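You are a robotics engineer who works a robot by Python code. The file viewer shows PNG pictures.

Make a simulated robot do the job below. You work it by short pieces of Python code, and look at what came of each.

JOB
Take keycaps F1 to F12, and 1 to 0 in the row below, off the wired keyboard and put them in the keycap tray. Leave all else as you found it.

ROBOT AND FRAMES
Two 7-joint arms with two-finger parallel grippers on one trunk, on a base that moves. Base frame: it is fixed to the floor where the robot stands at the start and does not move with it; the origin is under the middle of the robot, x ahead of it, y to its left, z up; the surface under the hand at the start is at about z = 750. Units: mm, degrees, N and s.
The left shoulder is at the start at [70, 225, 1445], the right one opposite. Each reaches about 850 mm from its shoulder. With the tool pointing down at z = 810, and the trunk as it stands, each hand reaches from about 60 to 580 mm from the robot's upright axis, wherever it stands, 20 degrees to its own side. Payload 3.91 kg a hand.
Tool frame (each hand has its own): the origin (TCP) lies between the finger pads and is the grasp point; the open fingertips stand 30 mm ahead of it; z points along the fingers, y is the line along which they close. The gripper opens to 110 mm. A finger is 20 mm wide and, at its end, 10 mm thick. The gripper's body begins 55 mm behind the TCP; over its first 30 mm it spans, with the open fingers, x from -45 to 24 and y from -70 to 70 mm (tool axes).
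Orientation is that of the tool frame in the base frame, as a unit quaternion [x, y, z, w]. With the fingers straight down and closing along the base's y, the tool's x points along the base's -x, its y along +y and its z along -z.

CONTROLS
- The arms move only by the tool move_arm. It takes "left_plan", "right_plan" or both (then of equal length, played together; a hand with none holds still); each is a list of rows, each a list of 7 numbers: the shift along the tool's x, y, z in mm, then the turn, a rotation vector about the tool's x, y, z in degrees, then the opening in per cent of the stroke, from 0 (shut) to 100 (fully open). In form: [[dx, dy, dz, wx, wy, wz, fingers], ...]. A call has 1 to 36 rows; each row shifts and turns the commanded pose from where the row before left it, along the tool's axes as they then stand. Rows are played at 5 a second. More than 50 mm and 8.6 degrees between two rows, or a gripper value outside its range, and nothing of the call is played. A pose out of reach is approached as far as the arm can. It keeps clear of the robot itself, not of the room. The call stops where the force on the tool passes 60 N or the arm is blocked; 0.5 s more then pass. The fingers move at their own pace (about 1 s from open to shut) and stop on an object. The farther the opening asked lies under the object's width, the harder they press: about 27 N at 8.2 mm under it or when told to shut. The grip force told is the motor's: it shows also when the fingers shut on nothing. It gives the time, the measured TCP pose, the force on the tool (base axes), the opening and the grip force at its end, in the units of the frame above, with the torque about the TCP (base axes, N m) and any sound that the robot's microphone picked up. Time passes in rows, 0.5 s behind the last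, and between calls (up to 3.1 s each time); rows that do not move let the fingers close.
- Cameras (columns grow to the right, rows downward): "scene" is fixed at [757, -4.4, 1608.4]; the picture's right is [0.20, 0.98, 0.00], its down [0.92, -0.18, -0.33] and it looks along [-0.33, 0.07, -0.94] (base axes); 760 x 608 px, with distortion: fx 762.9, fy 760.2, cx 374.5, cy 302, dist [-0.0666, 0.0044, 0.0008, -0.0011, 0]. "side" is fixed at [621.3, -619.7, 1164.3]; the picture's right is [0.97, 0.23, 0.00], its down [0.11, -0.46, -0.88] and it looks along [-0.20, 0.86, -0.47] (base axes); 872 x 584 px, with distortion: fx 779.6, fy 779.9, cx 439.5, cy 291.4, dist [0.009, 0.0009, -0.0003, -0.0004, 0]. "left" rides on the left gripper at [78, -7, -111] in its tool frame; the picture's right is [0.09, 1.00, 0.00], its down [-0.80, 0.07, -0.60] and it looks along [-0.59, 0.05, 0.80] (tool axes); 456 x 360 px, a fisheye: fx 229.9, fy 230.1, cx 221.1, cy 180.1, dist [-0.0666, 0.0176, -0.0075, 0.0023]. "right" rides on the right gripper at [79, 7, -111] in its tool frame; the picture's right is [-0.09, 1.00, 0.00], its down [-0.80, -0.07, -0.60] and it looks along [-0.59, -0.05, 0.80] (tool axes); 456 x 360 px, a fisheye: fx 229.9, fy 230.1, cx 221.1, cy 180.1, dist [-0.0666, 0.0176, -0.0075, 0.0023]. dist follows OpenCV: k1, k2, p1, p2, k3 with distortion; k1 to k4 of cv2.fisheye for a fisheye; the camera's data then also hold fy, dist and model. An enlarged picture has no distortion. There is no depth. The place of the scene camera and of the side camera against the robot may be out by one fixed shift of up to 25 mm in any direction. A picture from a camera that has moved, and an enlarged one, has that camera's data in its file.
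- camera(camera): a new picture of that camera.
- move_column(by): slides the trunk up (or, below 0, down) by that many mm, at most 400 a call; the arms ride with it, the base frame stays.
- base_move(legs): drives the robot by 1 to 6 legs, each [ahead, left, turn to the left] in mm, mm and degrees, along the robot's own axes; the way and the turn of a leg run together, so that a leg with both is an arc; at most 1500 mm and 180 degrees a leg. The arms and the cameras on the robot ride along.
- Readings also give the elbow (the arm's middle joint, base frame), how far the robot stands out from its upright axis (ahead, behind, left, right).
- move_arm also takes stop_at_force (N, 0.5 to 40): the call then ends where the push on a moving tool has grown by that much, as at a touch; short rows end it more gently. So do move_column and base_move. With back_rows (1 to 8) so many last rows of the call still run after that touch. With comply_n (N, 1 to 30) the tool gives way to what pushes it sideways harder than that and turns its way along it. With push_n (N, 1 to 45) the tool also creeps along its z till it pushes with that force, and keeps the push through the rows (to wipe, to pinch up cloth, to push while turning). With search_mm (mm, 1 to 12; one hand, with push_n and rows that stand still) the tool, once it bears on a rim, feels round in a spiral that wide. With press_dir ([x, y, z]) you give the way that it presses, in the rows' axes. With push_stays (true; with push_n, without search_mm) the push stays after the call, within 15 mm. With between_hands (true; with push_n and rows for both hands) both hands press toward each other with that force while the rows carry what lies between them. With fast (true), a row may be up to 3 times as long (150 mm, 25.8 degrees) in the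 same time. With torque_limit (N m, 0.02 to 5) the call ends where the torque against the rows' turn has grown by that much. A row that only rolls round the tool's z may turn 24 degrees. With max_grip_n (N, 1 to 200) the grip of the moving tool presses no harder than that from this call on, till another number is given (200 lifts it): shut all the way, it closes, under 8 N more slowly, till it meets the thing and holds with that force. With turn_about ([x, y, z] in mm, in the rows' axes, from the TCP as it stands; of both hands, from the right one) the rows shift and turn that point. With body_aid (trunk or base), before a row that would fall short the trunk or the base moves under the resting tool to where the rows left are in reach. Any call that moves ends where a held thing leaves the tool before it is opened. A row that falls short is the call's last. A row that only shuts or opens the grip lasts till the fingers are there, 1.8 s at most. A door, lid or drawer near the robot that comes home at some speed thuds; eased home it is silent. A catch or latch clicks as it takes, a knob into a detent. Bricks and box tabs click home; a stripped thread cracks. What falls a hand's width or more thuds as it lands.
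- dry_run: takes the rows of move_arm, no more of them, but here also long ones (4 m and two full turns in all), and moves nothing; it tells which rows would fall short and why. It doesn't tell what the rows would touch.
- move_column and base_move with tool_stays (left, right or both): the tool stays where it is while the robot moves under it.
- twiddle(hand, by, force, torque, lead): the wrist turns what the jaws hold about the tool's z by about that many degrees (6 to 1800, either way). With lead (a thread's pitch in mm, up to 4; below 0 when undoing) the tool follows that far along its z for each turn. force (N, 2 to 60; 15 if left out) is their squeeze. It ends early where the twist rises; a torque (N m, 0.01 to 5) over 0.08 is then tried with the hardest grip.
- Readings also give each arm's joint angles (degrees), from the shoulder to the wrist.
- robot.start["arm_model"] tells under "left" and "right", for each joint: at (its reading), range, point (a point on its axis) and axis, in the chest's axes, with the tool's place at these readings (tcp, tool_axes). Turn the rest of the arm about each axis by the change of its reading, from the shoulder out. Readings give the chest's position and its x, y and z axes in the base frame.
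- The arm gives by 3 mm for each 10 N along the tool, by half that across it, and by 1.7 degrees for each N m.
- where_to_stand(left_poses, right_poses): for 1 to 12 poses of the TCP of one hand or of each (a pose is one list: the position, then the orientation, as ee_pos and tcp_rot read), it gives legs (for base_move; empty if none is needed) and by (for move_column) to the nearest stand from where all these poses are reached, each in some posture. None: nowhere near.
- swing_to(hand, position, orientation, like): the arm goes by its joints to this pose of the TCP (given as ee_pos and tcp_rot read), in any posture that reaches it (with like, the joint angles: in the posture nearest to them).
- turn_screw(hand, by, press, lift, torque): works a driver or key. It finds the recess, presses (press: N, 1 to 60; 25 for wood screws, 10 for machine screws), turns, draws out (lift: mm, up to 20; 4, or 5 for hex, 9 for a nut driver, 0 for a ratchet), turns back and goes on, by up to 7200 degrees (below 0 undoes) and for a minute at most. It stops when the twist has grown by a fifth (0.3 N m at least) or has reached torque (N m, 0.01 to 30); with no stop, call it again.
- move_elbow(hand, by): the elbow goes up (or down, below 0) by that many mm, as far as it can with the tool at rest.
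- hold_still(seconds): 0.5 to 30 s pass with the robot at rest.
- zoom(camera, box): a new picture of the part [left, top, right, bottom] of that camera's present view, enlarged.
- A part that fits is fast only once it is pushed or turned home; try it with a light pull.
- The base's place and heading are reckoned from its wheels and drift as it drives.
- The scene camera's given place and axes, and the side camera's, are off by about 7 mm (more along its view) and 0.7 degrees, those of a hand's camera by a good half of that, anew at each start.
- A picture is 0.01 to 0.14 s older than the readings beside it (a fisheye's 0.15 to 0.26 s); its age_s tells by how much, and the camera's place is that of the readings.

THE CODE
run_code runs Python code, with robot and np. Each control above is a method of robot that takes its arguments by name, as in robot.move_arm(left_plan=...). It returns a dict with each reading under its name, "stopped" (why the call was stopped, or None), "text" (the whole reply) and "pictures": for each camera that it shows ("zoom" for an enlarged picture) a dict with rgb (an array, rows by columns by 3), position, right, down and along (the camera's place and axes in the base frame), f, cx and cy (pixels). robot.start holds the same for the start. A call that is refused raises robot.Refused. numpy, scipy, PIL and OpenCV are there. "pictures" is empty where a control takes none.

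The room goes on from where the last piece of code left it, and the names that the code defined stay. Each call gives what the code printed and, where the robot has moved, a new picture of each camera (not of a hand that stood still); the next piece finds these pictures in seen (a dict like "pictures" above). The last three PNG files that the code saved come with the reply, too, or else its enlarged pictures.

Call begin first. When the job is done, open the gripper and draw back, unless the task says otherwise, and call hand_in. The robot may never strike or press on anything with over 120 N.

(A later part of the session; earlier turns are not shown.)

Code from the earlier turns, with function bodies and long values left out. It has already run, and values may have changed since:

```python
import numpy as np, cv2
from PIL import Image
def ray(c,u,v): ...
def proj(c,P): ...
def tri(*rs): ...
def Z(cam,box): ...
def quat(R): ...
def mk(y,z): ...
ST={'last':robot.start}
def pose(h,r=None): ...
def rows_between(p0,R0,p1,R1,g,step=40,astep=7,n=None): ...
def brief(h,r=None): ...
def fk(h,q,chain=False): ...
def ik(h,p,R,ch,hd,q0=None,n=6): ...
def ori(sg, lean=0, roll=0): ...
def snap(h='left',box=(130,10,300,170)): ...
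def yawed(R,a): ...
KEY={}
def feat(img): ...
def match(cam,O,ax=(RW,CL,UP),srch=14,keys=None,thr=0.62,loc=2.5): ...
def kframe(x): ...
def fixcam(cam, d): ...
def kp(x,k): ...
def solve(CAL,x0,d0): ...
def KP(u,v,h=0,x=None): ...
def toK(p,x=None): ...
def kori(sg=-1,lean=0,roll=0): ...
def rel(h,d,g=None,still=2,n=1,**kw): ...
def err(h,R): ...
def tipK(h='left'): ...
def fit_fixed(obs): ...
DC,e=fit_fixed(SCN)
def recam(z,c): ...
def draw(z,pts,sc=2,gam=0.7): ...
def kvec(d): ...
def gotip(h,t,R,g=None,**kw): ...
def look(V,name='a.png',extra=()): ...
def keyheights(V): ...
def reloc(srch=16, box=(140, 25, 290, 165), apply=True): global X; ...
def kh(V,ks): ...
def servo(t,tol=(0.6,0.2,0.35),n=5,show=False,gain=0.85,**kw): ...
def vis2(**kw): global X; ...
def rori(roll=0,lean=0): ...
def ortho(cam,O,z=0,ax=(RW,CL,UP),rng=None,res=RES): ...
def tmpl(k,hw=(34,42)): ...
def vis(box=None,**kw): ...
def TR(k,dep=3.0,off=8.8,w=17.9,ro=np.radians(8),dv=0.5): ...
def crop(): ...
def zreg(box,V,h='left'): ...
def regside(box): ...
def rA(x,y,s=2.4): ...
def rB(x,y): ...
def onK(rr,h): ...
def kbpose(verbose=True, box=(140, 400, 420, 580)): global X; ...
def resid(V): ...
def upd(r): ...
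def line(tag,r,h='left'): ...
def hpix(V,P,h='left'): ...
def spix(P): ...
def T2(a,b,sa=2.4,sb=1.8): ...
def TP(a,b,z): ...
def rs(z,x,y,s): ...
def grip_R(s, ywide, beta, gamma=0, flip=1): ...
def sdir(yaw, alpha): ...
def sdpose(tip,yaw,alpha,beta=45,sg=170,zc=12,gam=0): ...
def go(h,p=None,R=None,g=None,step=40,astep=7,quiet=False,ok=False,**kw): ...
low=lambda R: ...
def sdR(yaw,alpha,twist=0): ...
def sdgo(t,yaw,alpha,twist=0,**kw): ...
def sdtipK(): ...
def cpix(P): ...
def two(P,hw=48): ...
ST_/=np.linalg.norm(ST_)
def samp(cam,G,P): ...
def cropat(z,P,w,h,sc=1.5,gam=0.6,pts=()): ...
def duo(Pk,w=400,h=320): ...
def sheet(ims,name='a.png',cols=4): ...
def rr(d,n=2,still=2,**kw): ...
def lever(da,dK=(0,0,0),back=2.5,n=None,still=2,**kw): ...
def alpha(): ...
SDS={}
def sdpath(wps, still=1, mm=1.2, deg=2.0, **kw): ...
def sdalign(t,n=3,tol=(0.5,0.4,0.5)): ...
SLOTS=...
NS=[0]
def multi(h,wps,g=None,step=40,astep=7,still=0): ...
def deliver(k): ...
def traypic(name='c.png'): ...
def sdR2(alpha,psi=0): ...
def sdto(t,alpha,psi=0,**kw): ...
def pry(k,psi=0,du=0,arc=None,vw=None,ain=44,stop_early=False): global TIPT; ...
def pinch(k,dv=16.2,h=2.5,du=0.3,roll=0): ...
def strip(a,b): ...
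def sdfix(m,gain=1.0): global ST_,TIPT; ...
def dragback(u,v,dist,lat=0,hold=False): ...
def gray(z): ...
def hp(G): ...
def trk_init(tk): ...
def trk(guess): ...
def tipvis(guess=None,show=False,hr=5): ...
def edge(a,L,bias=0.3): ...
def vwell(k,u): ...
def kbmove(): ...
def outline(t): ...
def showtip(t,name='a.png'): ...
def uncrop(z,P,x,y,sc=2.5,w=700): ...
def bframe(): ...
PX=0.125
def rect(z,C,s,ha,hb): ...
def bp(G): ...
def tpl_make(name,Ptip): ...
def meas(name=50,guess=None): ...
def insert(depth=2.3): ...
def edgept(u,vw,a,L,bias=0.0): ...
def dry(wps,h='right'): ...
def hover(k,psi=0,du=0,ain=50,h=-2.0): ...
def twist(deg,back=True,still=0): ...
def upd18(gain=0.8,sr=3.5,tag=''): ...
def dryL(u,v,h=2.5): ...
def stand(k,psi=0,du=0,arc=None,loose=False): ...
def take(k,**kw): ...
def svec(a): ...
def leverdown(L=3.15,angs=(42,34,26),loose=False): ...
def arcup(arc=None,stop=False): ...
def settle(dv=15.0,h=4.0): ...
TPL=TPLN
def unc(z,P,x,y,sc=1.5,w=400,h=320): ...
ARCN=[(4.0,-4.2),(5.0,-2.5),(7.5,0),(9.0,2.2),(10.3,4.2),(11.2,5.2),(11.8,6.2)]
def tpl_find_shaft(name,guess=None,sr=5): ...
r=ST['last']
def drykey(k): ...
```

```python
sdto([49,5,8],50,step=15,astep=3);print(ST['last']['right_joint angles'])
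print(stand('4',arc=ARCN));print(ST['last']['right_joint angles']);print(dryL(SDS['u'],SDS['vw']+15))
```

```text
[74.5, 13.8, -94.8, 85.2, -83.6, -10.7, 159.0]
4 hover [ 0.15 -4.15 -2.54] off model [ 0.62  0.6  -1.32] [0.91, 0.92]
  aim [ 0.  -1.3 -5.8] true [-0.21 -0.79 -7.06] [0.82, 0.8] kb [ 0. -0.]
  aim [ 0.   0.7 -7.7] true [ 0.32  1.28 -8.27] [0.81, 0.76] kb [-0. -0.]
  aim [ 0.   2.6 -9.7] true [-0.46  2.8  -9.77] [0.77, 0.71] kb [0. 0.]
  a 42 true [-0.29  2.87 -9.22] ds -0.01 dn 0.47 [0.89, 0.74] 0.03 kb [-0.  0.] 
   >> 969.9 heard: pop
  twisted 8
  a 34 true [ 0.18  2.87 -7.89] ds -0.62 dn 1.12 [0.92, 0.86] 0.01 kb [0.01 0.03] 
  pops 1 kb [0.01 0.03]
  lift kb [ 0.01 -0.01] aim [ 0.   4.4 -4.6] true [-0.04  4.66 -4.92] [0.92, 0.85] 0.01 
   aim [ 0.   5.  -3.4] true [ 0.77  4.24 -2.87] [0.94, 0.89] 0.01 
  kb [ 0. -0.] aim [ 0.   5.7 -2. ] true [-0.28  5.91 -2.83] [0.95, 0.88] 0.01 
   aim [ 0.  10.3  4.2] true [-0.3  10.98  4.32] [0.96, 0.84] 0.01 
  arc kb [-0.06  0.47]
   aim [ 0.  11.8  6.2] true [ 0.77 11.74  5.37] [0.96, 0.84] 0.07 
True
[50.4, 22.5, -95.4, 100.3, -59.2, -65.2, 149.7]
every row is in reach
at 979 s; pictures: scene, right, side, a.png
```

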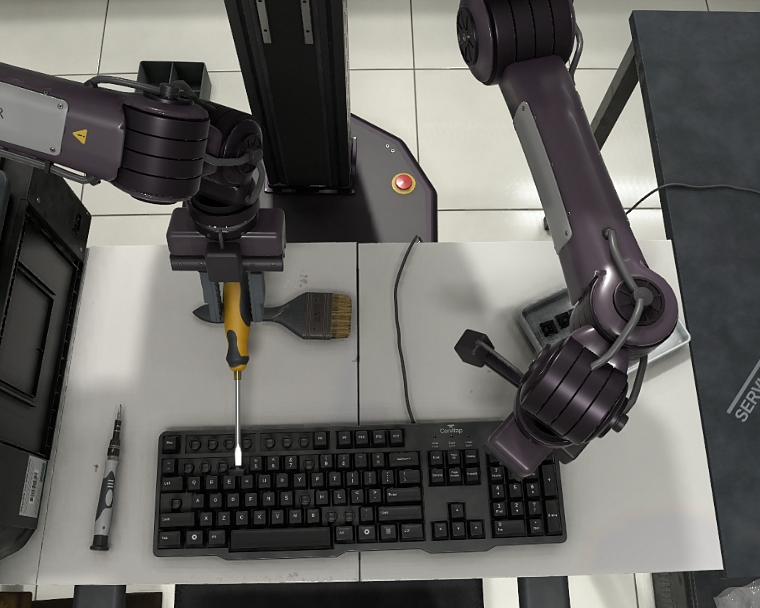

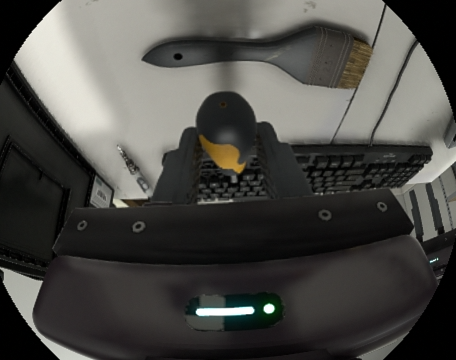

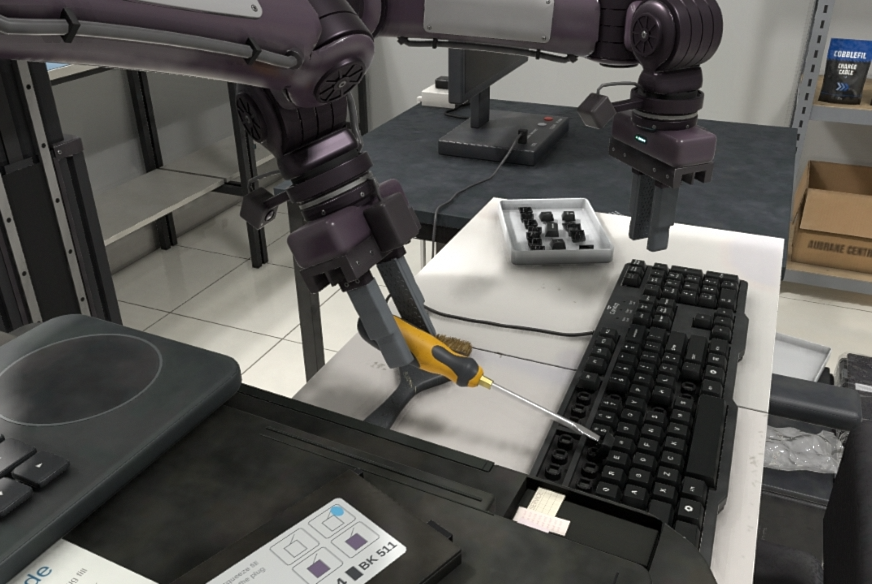

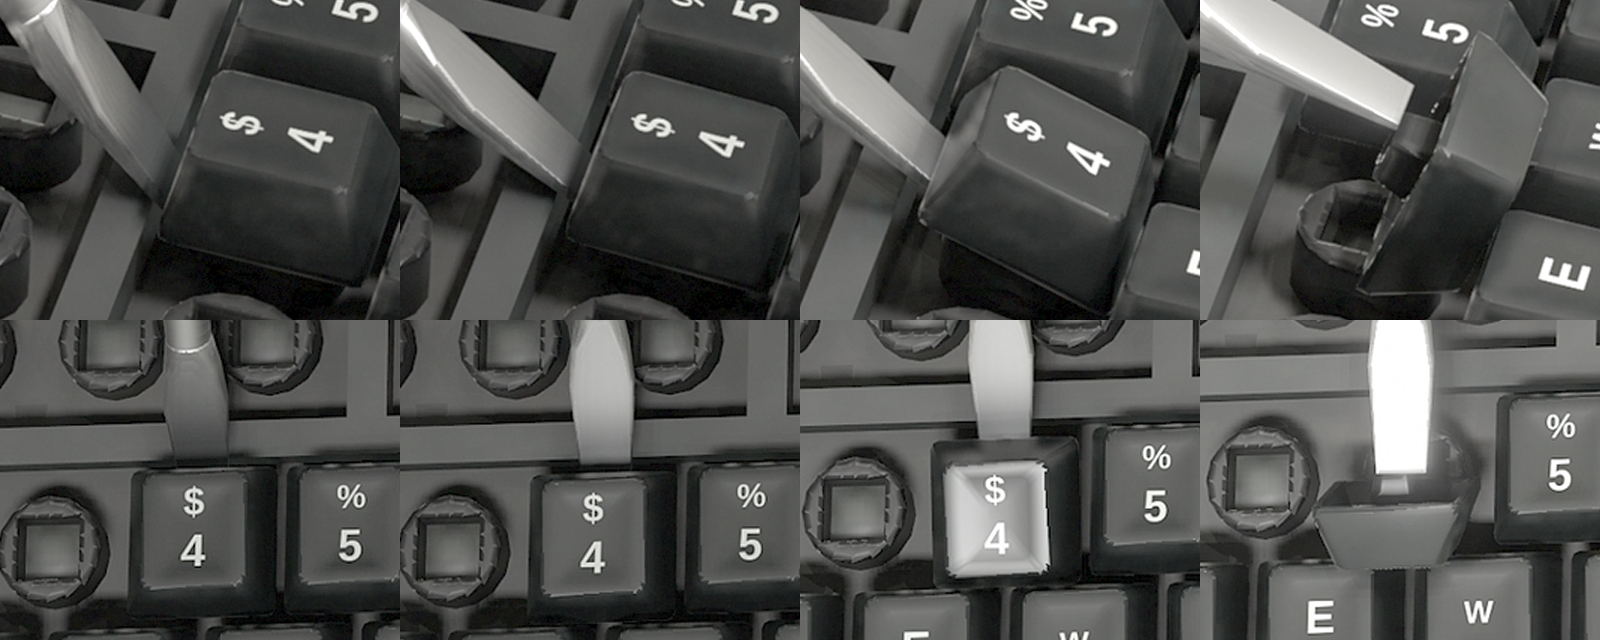

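```python
ARCN=[(4.0,-4.2),(5.0,-2.5),(7.4,0),(8.8,2.2),(9.9,4.3),(10.8,5.6),(11.4,6.6)]
def traytop(name='c.png',pts=()):
    z=fixcam(Z('scene',[505,245,705,405]),DC);Image.fromarray(draw(z,list(pts),1.4,0.7)).save(name)
def take(k,**kw):
    ims=pinch(k,**kw);sheet(ims,'b.png',cols=3);traytop(pts=[TP(a,b,760) for a,b,z in SLOTS[NS[0]:]]);deliver(k)
def nexth(k):
    uu=KEY[k][0];v=vwell(k,uu);t0=sdtipK();sdto([uu,min(v-8,t0[1]),9],50,step=15,astep=3)
take('4',dv=15.0,h=2.5,du=0.4);nexth('5')
print(stand('5',arc=ARCN));print(ST['last']['right_joint angles']);print(dryL(SDS['u'],SDS['vw']+15))
```

```text
4 tip [50.8  28.63  2.54] w 17.1 6.1
delivered 4 slot (38, 88) n 12
5 hover [-1.27 -2.66 -2.64] off model [-0.48 -0.59  1.21] [0.82, 0.89]
  aim [ 0.  -1.3 -5.8] true [-0.53 -2.05 -5.07] [0.86, 0.86] kb [-0.  0.]
  aim [ 0.   0.7 -7.7] true [ 0.03  0.95 -7.04] [0.82, 0.75] kb [-0.  0.]
  aim [ 0.   2.6 -9.7] true [-0.61  2.93 -9.48] [0.77, 0.65] kb [0. 0.]
  a 42 true [ 0.63  2.65 -8.98] ds -0.33 dn 0.49 [0.83, 0.71] 0.04 kb [-0. -0.] 
   >> 1015.1 heard: pop
  a 34 true [ 0.34  3.66 -8.98] ds 0.65 dn 0.66 [0.88, 0.81] 0.03 kb [-0.05  0.32] 
  pops 1 kb [-0.05  0.32]
  lift kb [ 0.01 -0.01] aim [ 0.   4.4 -4.6] true [-0.62  4.24 -5.58] [0.92, 0.8] 0.02 
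   aim [ 0.   5.  -3.4] true [ 0.17  5.34 -2.6 ] [0.94, 0.83] 0.08 
  kb [-0. -0.] aim [ 0.   5.7 -2. ] true [-0.97  6.25 -2.04] [0.95, 0.84] 0.01 
   aim [0.  9.9 4.3] true [0.61 9.55 3.91] [0.95, 0.85] 0.11 
  arc kb [ 0. -0.]
   aim [ 0.  11.4  6.6] true [ 0.82 11.69  5.97] [0.94, 0.85] 0.04 
True
[50.4, 18.6, -95.3, 97.7, -61.7, -65.5, 152.3]
every row is in reach
at 1023 s; pictures: scene, right, side, b.png, c.png, a.png
```

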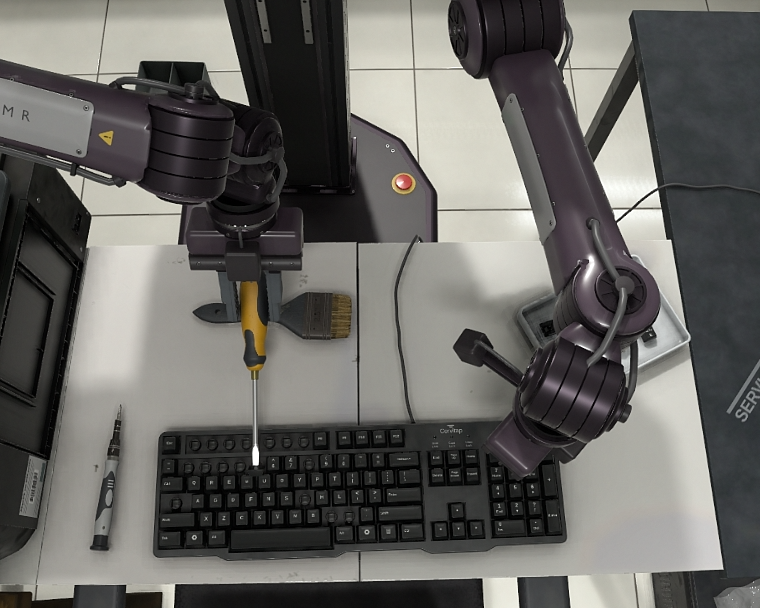

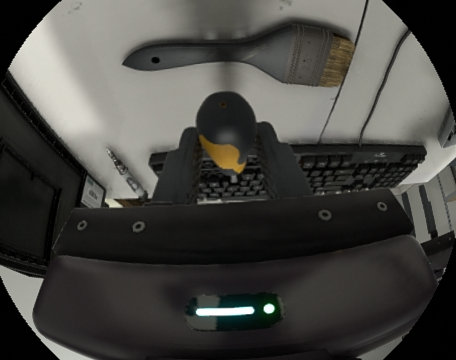

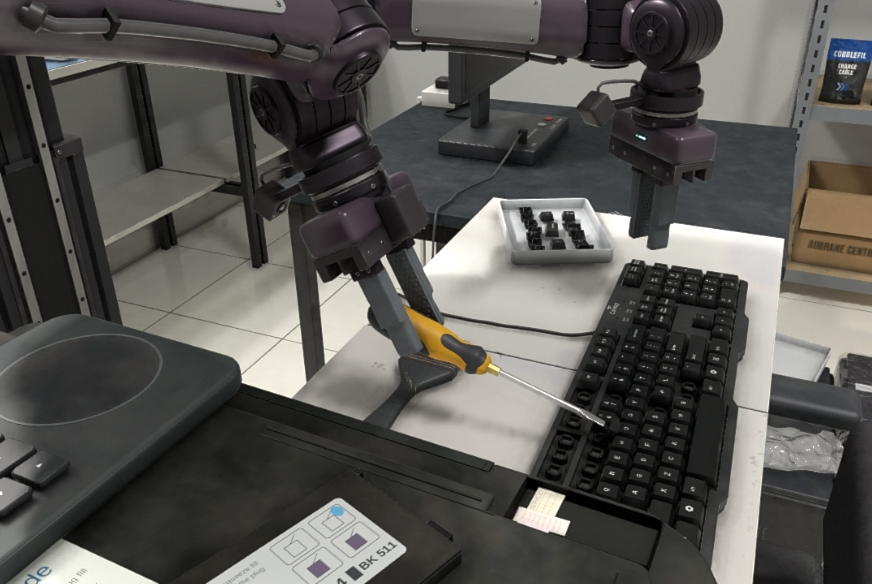

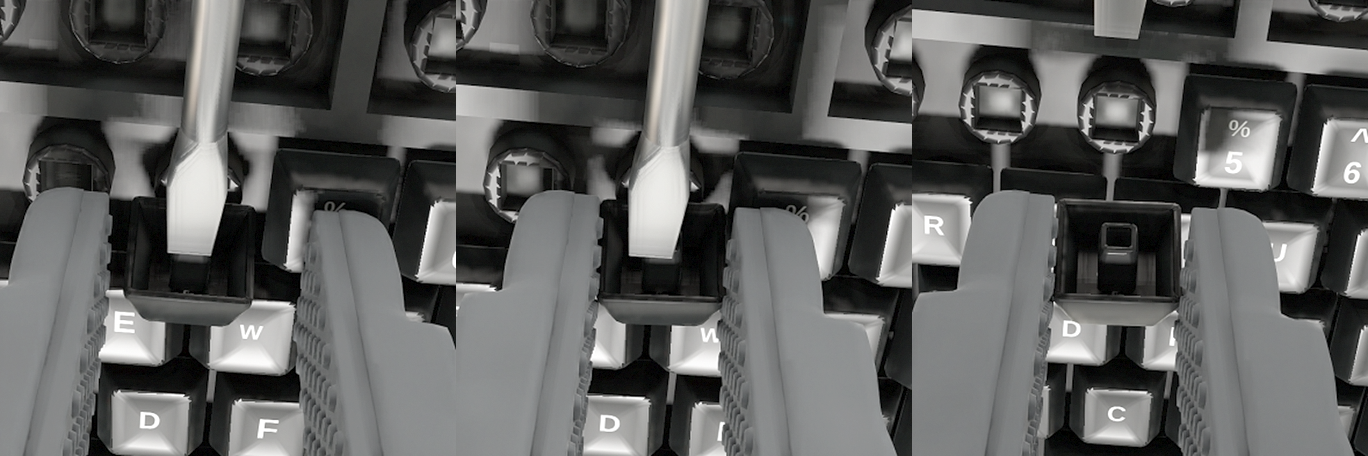

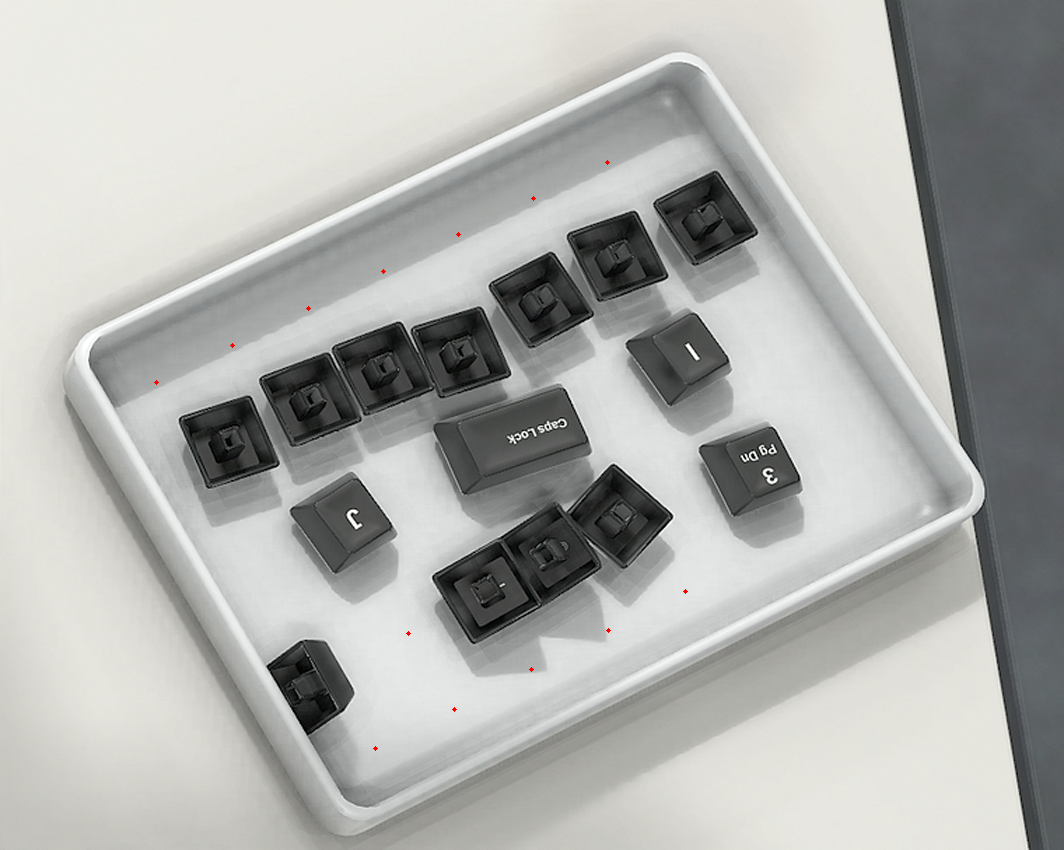

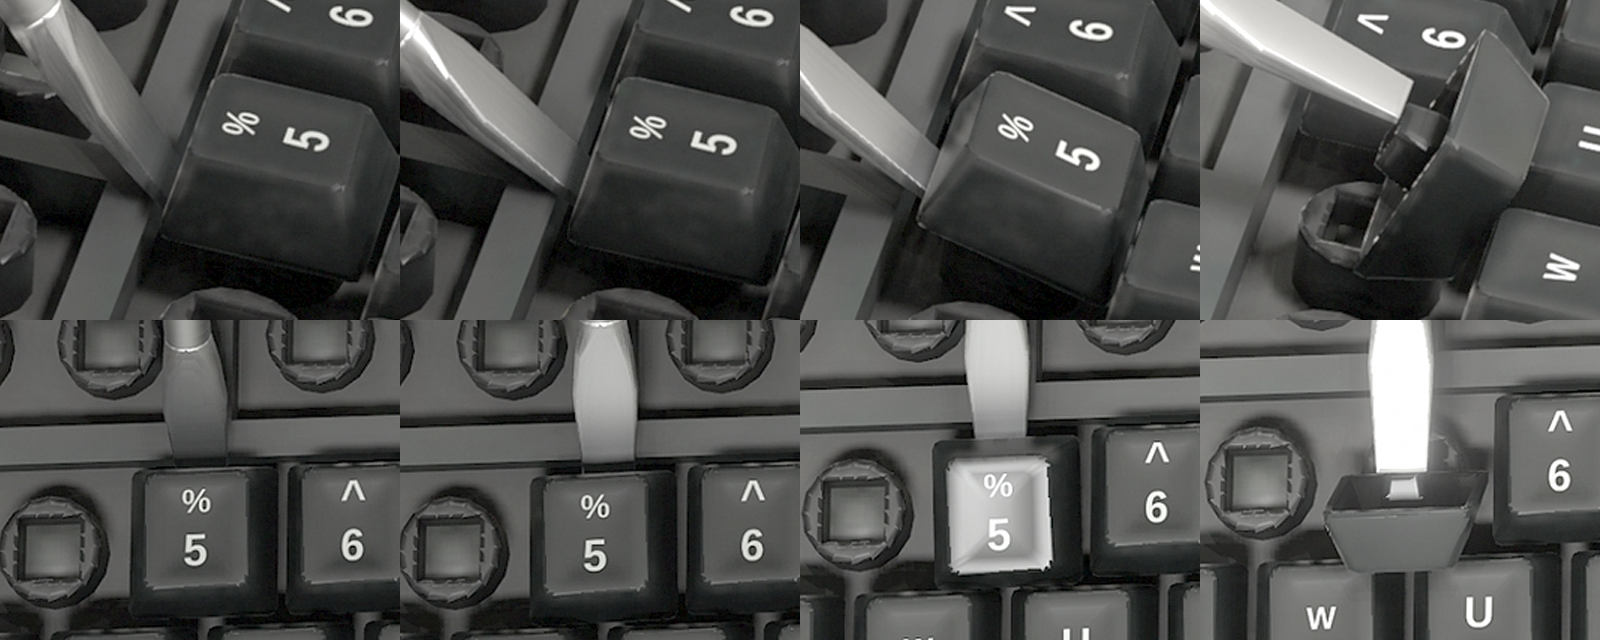

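```python
SLOTS[NS[0]:]=[(133,13,774),(112,13,774),(91,13,774),(70,13,774),(49,13,774),(28,13,774),(90,108,774),(68,108,774),(46,108,774),(24,108,774),(12,60,774)]
take('5',dv=15.0,h=2.5,du=0.8);traypic('c.png');nexth('6')
print(stand('6',arc=ARCN));print(ST['last']['right_joint angles']);print(dryL(SDS['u'],SDS['vw']+15))
```

```text
5 tip [69.57 27.56  2.31] w 17.2 7.1
delivered 5 slot (133, 13) n 13
6 hover [-0.52 -4.3  -2.87] off model [-1.   -0.72  1.49] [0.78, 0.89]
  aim [ 0.  -1.3 -5.8] true [-0.5  -2.63 -6.86] [0.71, 0.85] kb [-0.  0.]
  aim [ 0.   0.7 -7.7] true [-0.43  1.24 -7.95] [0.66, 0.73] kb [-0.  0.]
  aim [ 0.   2.6 -9.7] true [-0.31  2.3  -9.01] [0.66, 0.69] kb [-0. -0.]
  a 42 true [-0.92  3.35 -9.46] ds 0.51 dn 0.60 [0.78, 0.69] 0.03 kb [0. 0.] 
   >> 1059.4 heard: pop
  a 34 true [ 1.49  3.76 -8.96] ds 0.72 dn 0.73 [0.9, 0.78] 0.05 kb [0.05 0.04] 
  pops 1 kb [0.05 0.04]
  lift kb [-0.01 -0.01] aim [ 0.   4.4 -4.6] true [-0.05  4.42 -4.73] [0.88, 0.8] 0.01 
   aim [ 0.   5.  -3.4] true [ 0.18  5.17 -1.6 ] [0.93, 0.84] 0.01 
  kb [-0. -0.] aim [ 0.   5.7 -2. ] true [-0.86  6.44 -3.07] [0.93, 0.82] 0.03 
   aim [0.  9.9 4.3] true [1.15 9.82 3.76] [0.93, 0.83] 0.01 
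  arc kb [0. 0.]
   aim [ 0.  11.4  6.6] true [ 0.47 11.91  6.57] [0.93, 0.83] 0.01 
True
[48.4, 15.2, -92.4, 94.8, -64.3, -66.8, 152.5]
every row is in reach
at 1068 s; pictures: scene, right, left, side, b.png, c.png, a.png
```

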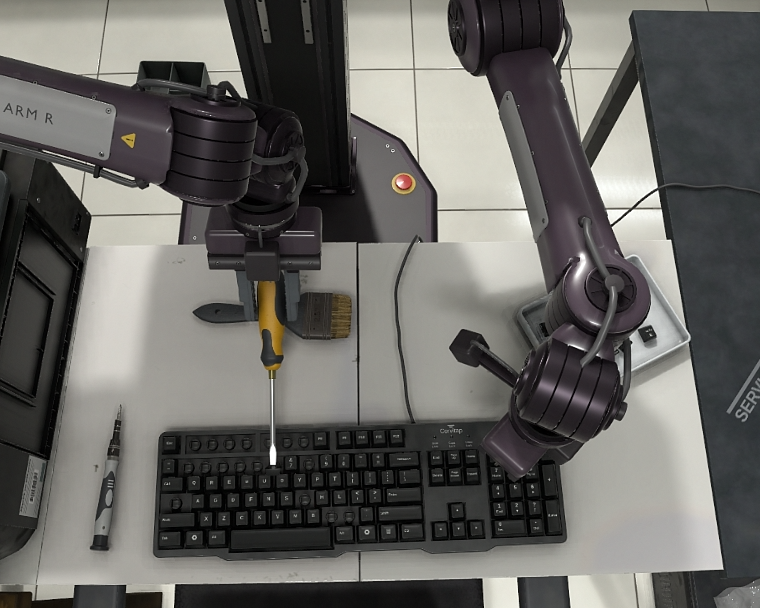

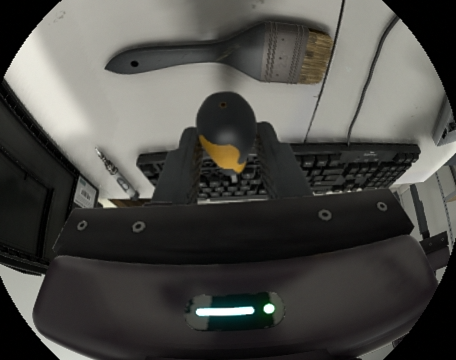

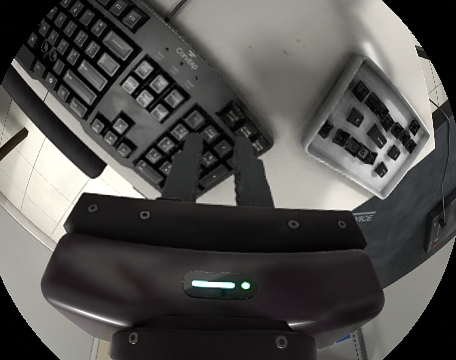

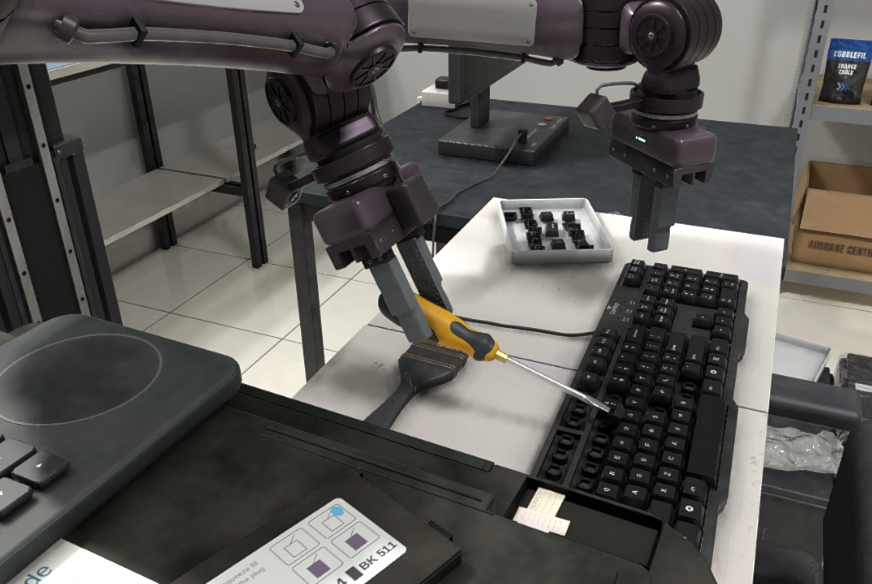

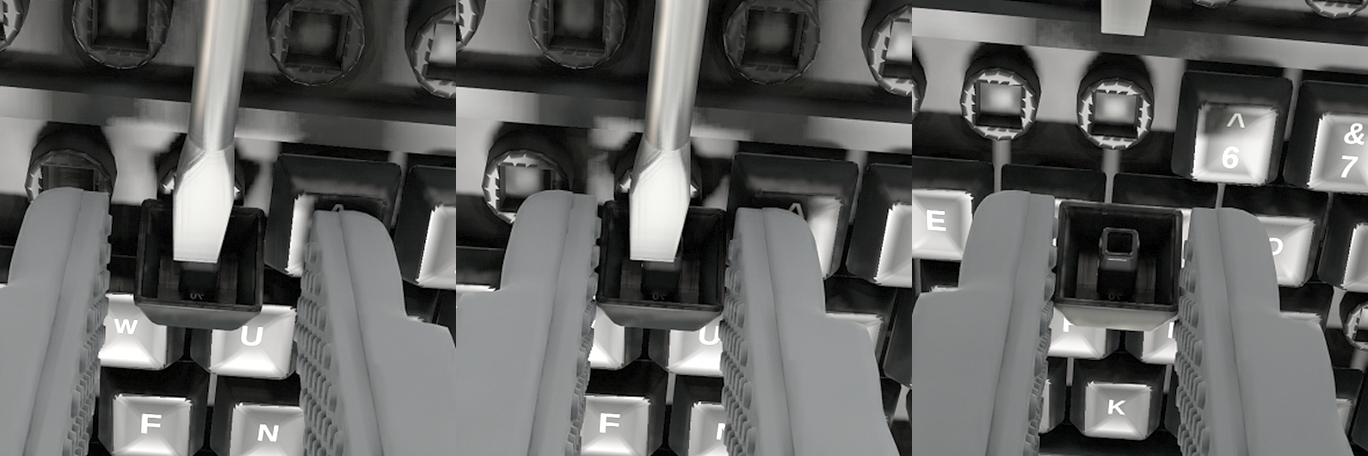

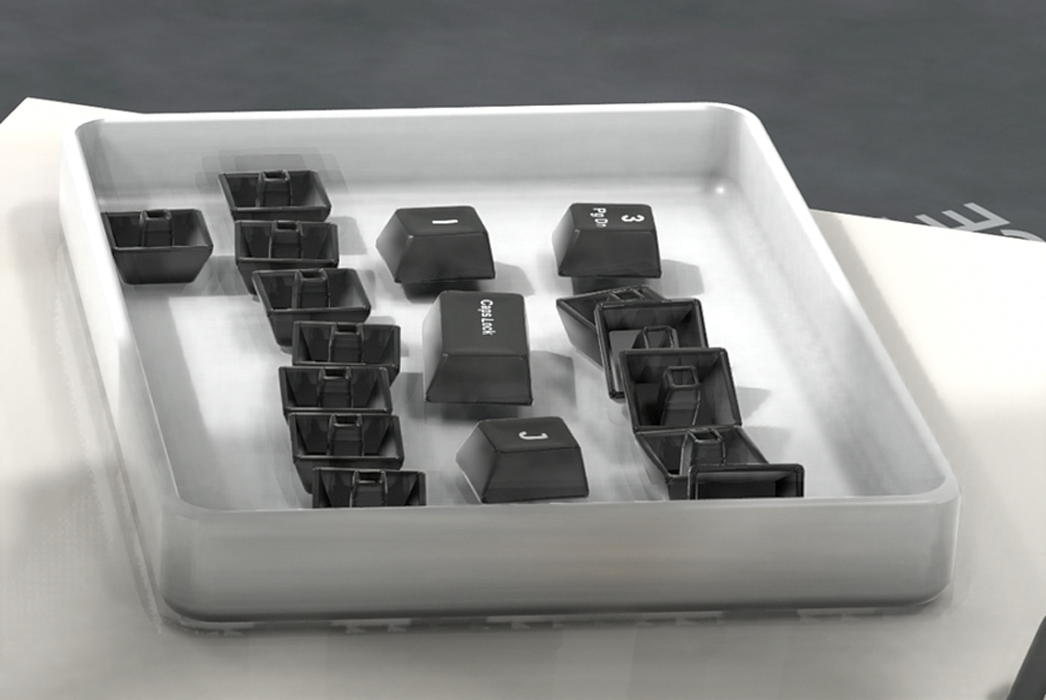

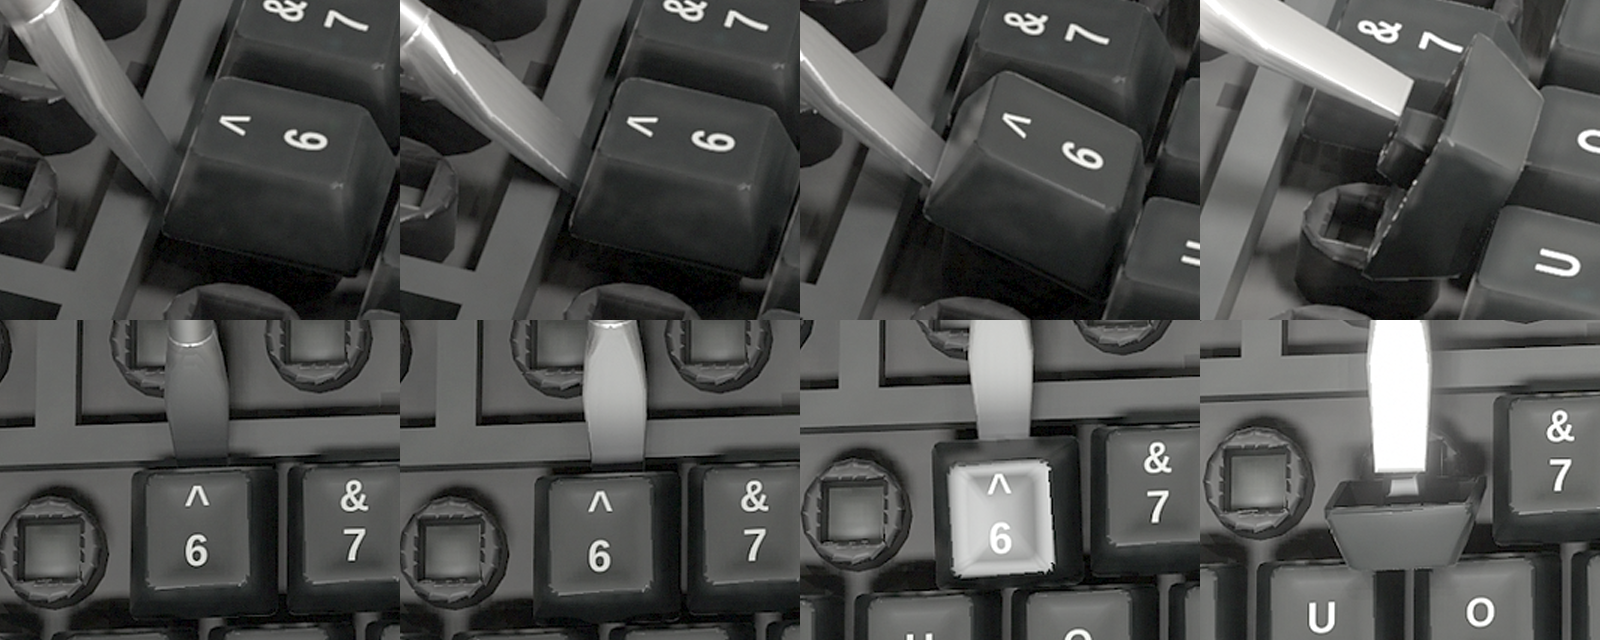

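```python
SLOTS[NS[0]:]=[(112,14.5,774),(91,14.5,774),(70,14.5,774),(49,14.5,774),(28,14.5,774),(90,107,774),(68,107,774),(46,107,774),(24,107,774),(12,60,774)]
take('6',dv=15.0,h=2.5,du=0.8);traypic('c.png');nexth('7');hover('7');showtip(SDS['t']);print(ST['last']['right_joint angles'])
```

```text
6 tip [87.87 27.4   1.88] w 16.9 5.0
delivered 6 slot (112, 14.5) n 14
7 hover [-0.61 -1.82 -2.2 ] off model [-1.24 -0.27 -1.19] [0.74, 0.9]
[79.0, 1.9, -103.1, 75.1, -77.3, -3.2, 160.9]
at 1098 s; pictures: scene, right, side, b.png, c.png, a.png
```

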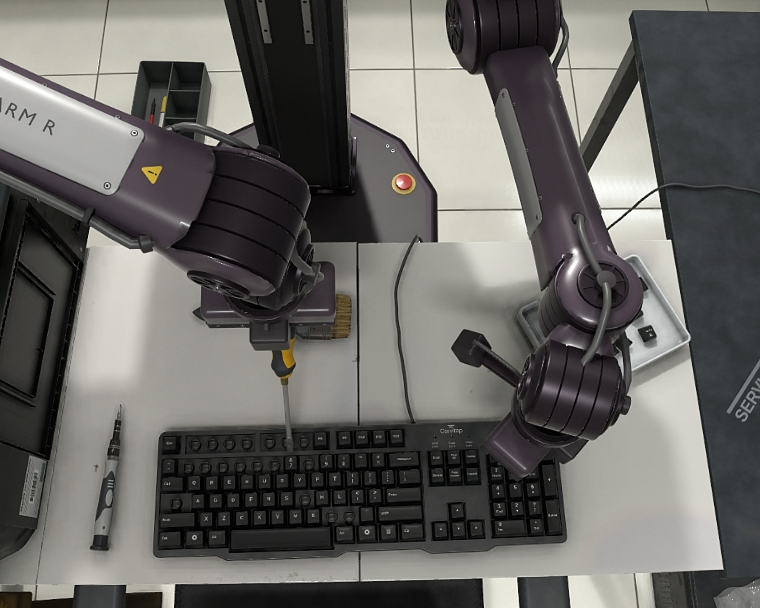

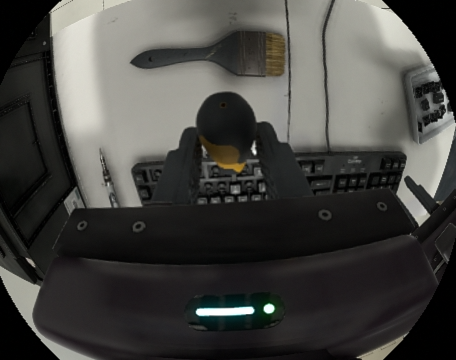

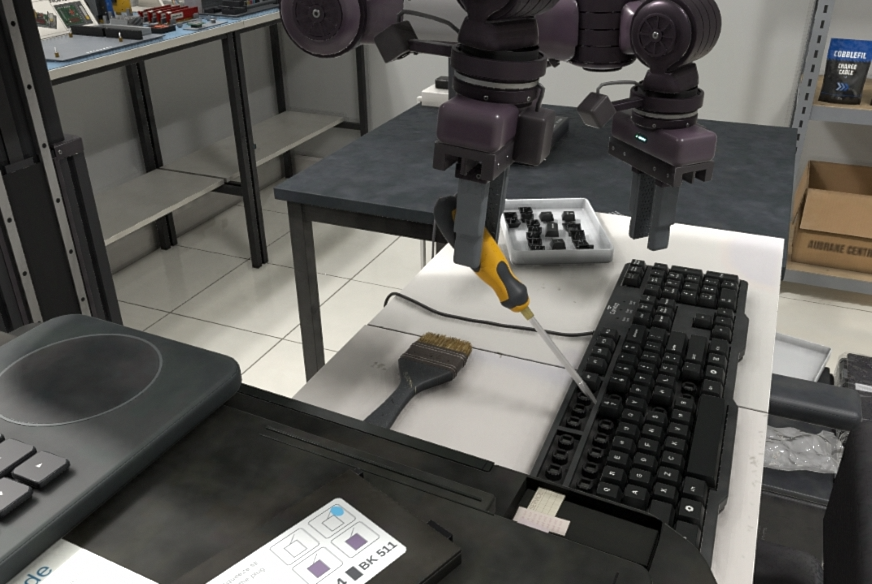

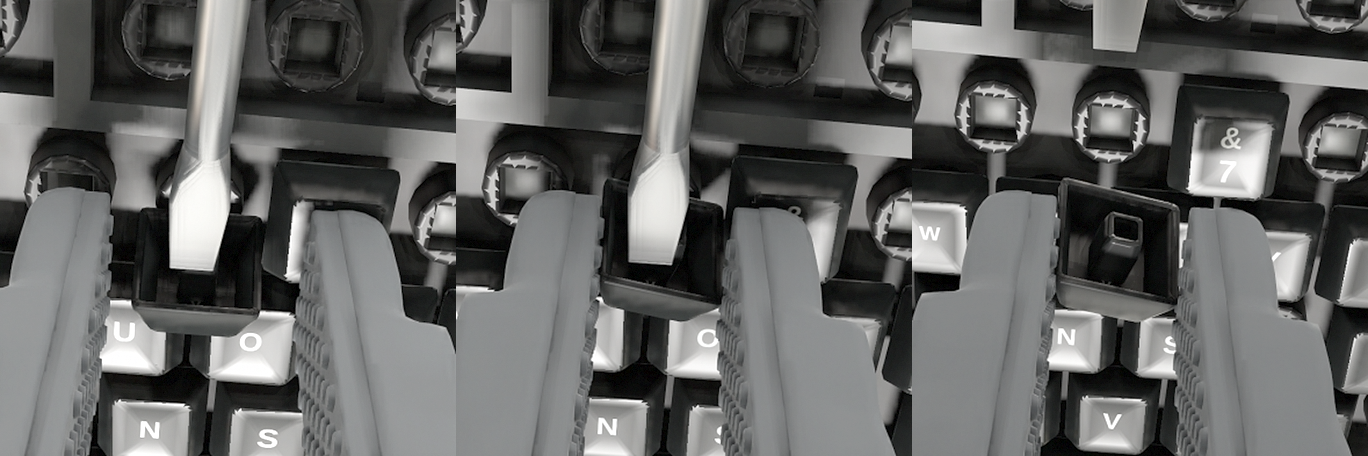

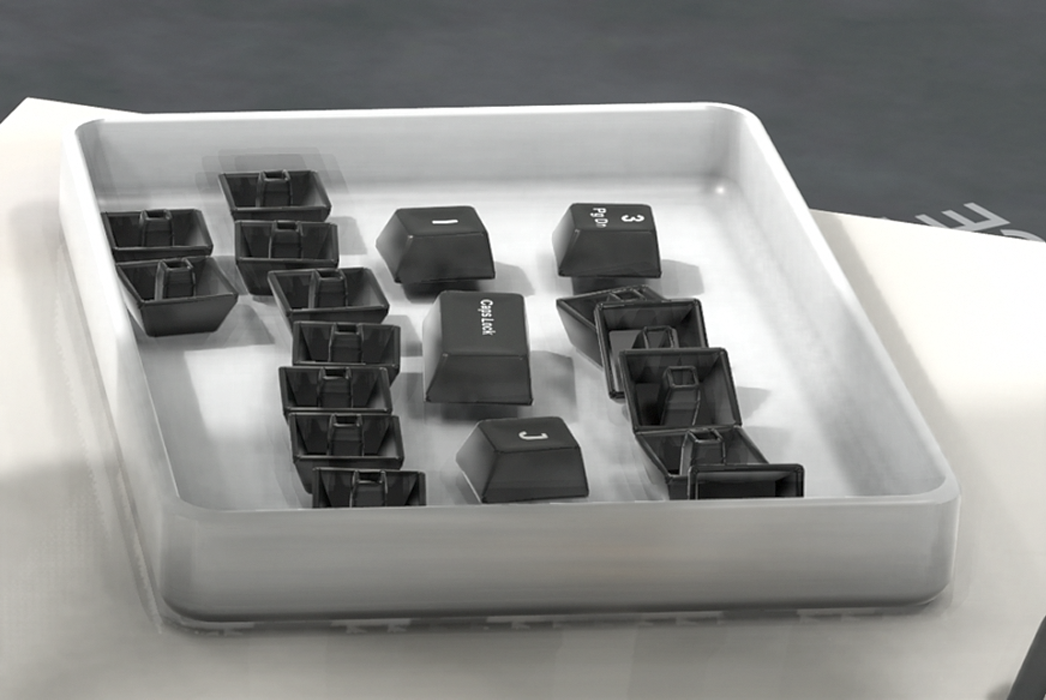

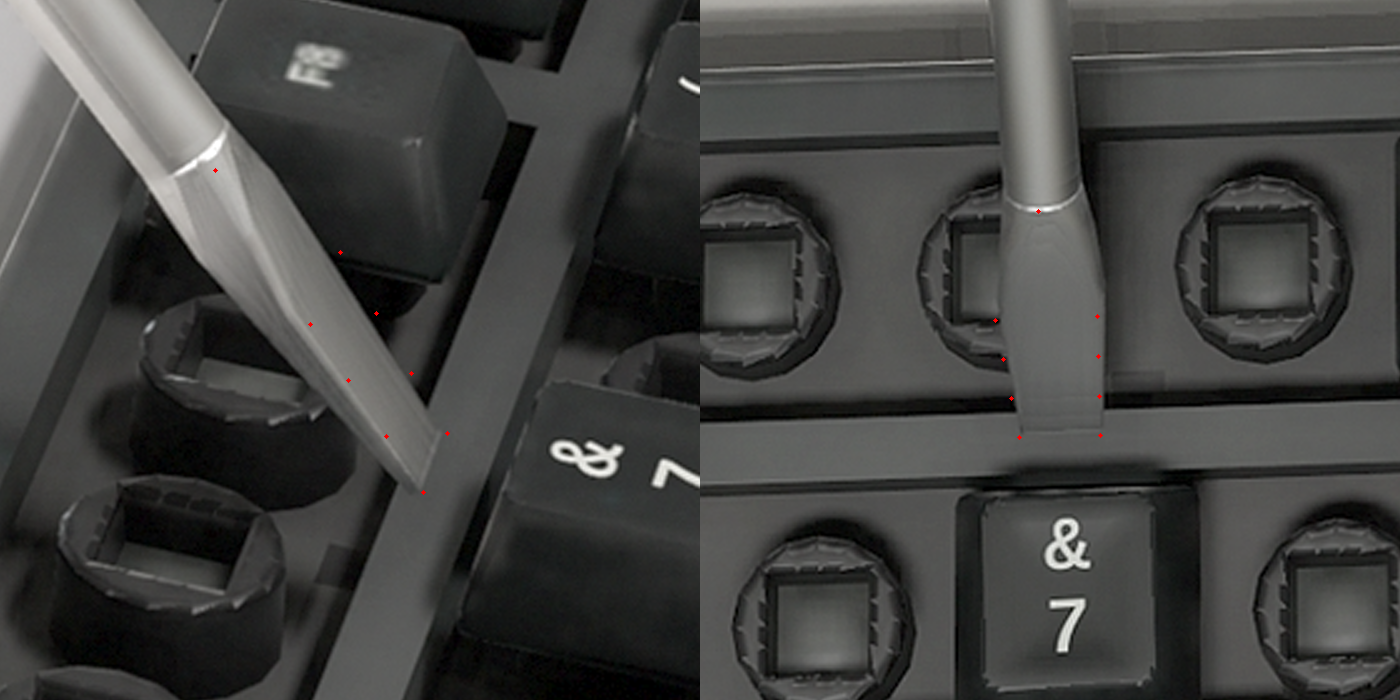

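```python
Pc=KP(*SDS['t'])-pose('right')[1]@ST_*8;za,zb=two(Pc)
Pt,e=tri(ray(zb,*uncrop(zb,Pc,429.5,459)),ray(za,*uncrop(za,Pc,362,433)));print(toK(Pt),e,SDS['t'])
def tpl_make(name,Ptip,hb_=4.2):
    s,y,n=bframe();C=Ptip-s*17;T=[]
    for z in two(Ptip-s*14):
        G,b=rect(z,C,s,12,8);H=bp(G);ca,cb=G.shape[0]//2,G.shape[1]//2;ha,hb=int(7.5/PX),int(hb_/PX)
        T.append(H[ca-ha:ca+ha+1,cb-hb:cb+hb+1].copy())
    TPL[name]=T
assert np.linalg.norm(toK(Pt)-SDS['t'])<1
tpl_make(50,Pt);SDS['t']=toK(Pt)
ims=[insert()]
if SDS['ok']:
    ims.append(leverdown())
    if SDS['pops']: ims+=arcup(ARCN)
sheet(ims,cols=4);print(ST['last']['right_joint angles']);print(dryL(SDS['u'],SDS['vw']+15))
```

```text
[105.66  11.17  -2.19] [0.07, 0.07] [105.53  11.42  -2.2 ]
  aim [ 0.  -1.3 -5.8] true [-0.54 -1.64 -5.66] [0.81, 0.92] kb [ 0. -0.]
  aim [ 0.   0.7 -7.7] true [-0.6   0.81 -7.68] [0.79, 0.85] kb [0. 0.]
  aim [ 0.   2.6 -9.7] true [ 0.06  2.69 -9.29] [0.77, 0.76] kb [-0. -0.]
  a 42 true [-0.09  3.36 -9.41] ds 0.48 dn 0.66 [0.76, 0.69] 0.04 kb [0. 0.] 
   >> 1104.1 heard: pop
  a 34 true [ 0.41  4.07 -8.79] ds 0.88 dn 1.04 [0.87, 0.76] 0.01 kb [-0.01  0.1 ] 
  pops 1 kb [-0.01  0.1 ]
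  lift kb [-0.   -0.01] aim [ 0.   4.4 -4.6] true [ 0.12  4.56 -3.94] [0.87, 0.8] 0.01 
   aim [ 0.   5.  -3.4] true [-0.27  4.78 -2.56] [0.92, 0.79] 0.01 
  kb [-0. -0.] aim [ 0.   5.7 -2. ] true [ 1.55  6.75 -2.28] [0.93, 0.76] 0.04 
   aim [0.  9.9 4.3] true [-0.68  9.4   3.54] [0.93, 0.78] 0.02 
  arc kb [-0. -0.]
   aim [ 0.  11.4  6.6] true [-0.93 12.    6.57] [0.92, 0.79] 0.01 
[48.1, 12.3, -92.1, 92.5, -64.9, -67.1, 152.7]
every row is in reach
at 1113 s; pictures: scene, right, side, a.png
```

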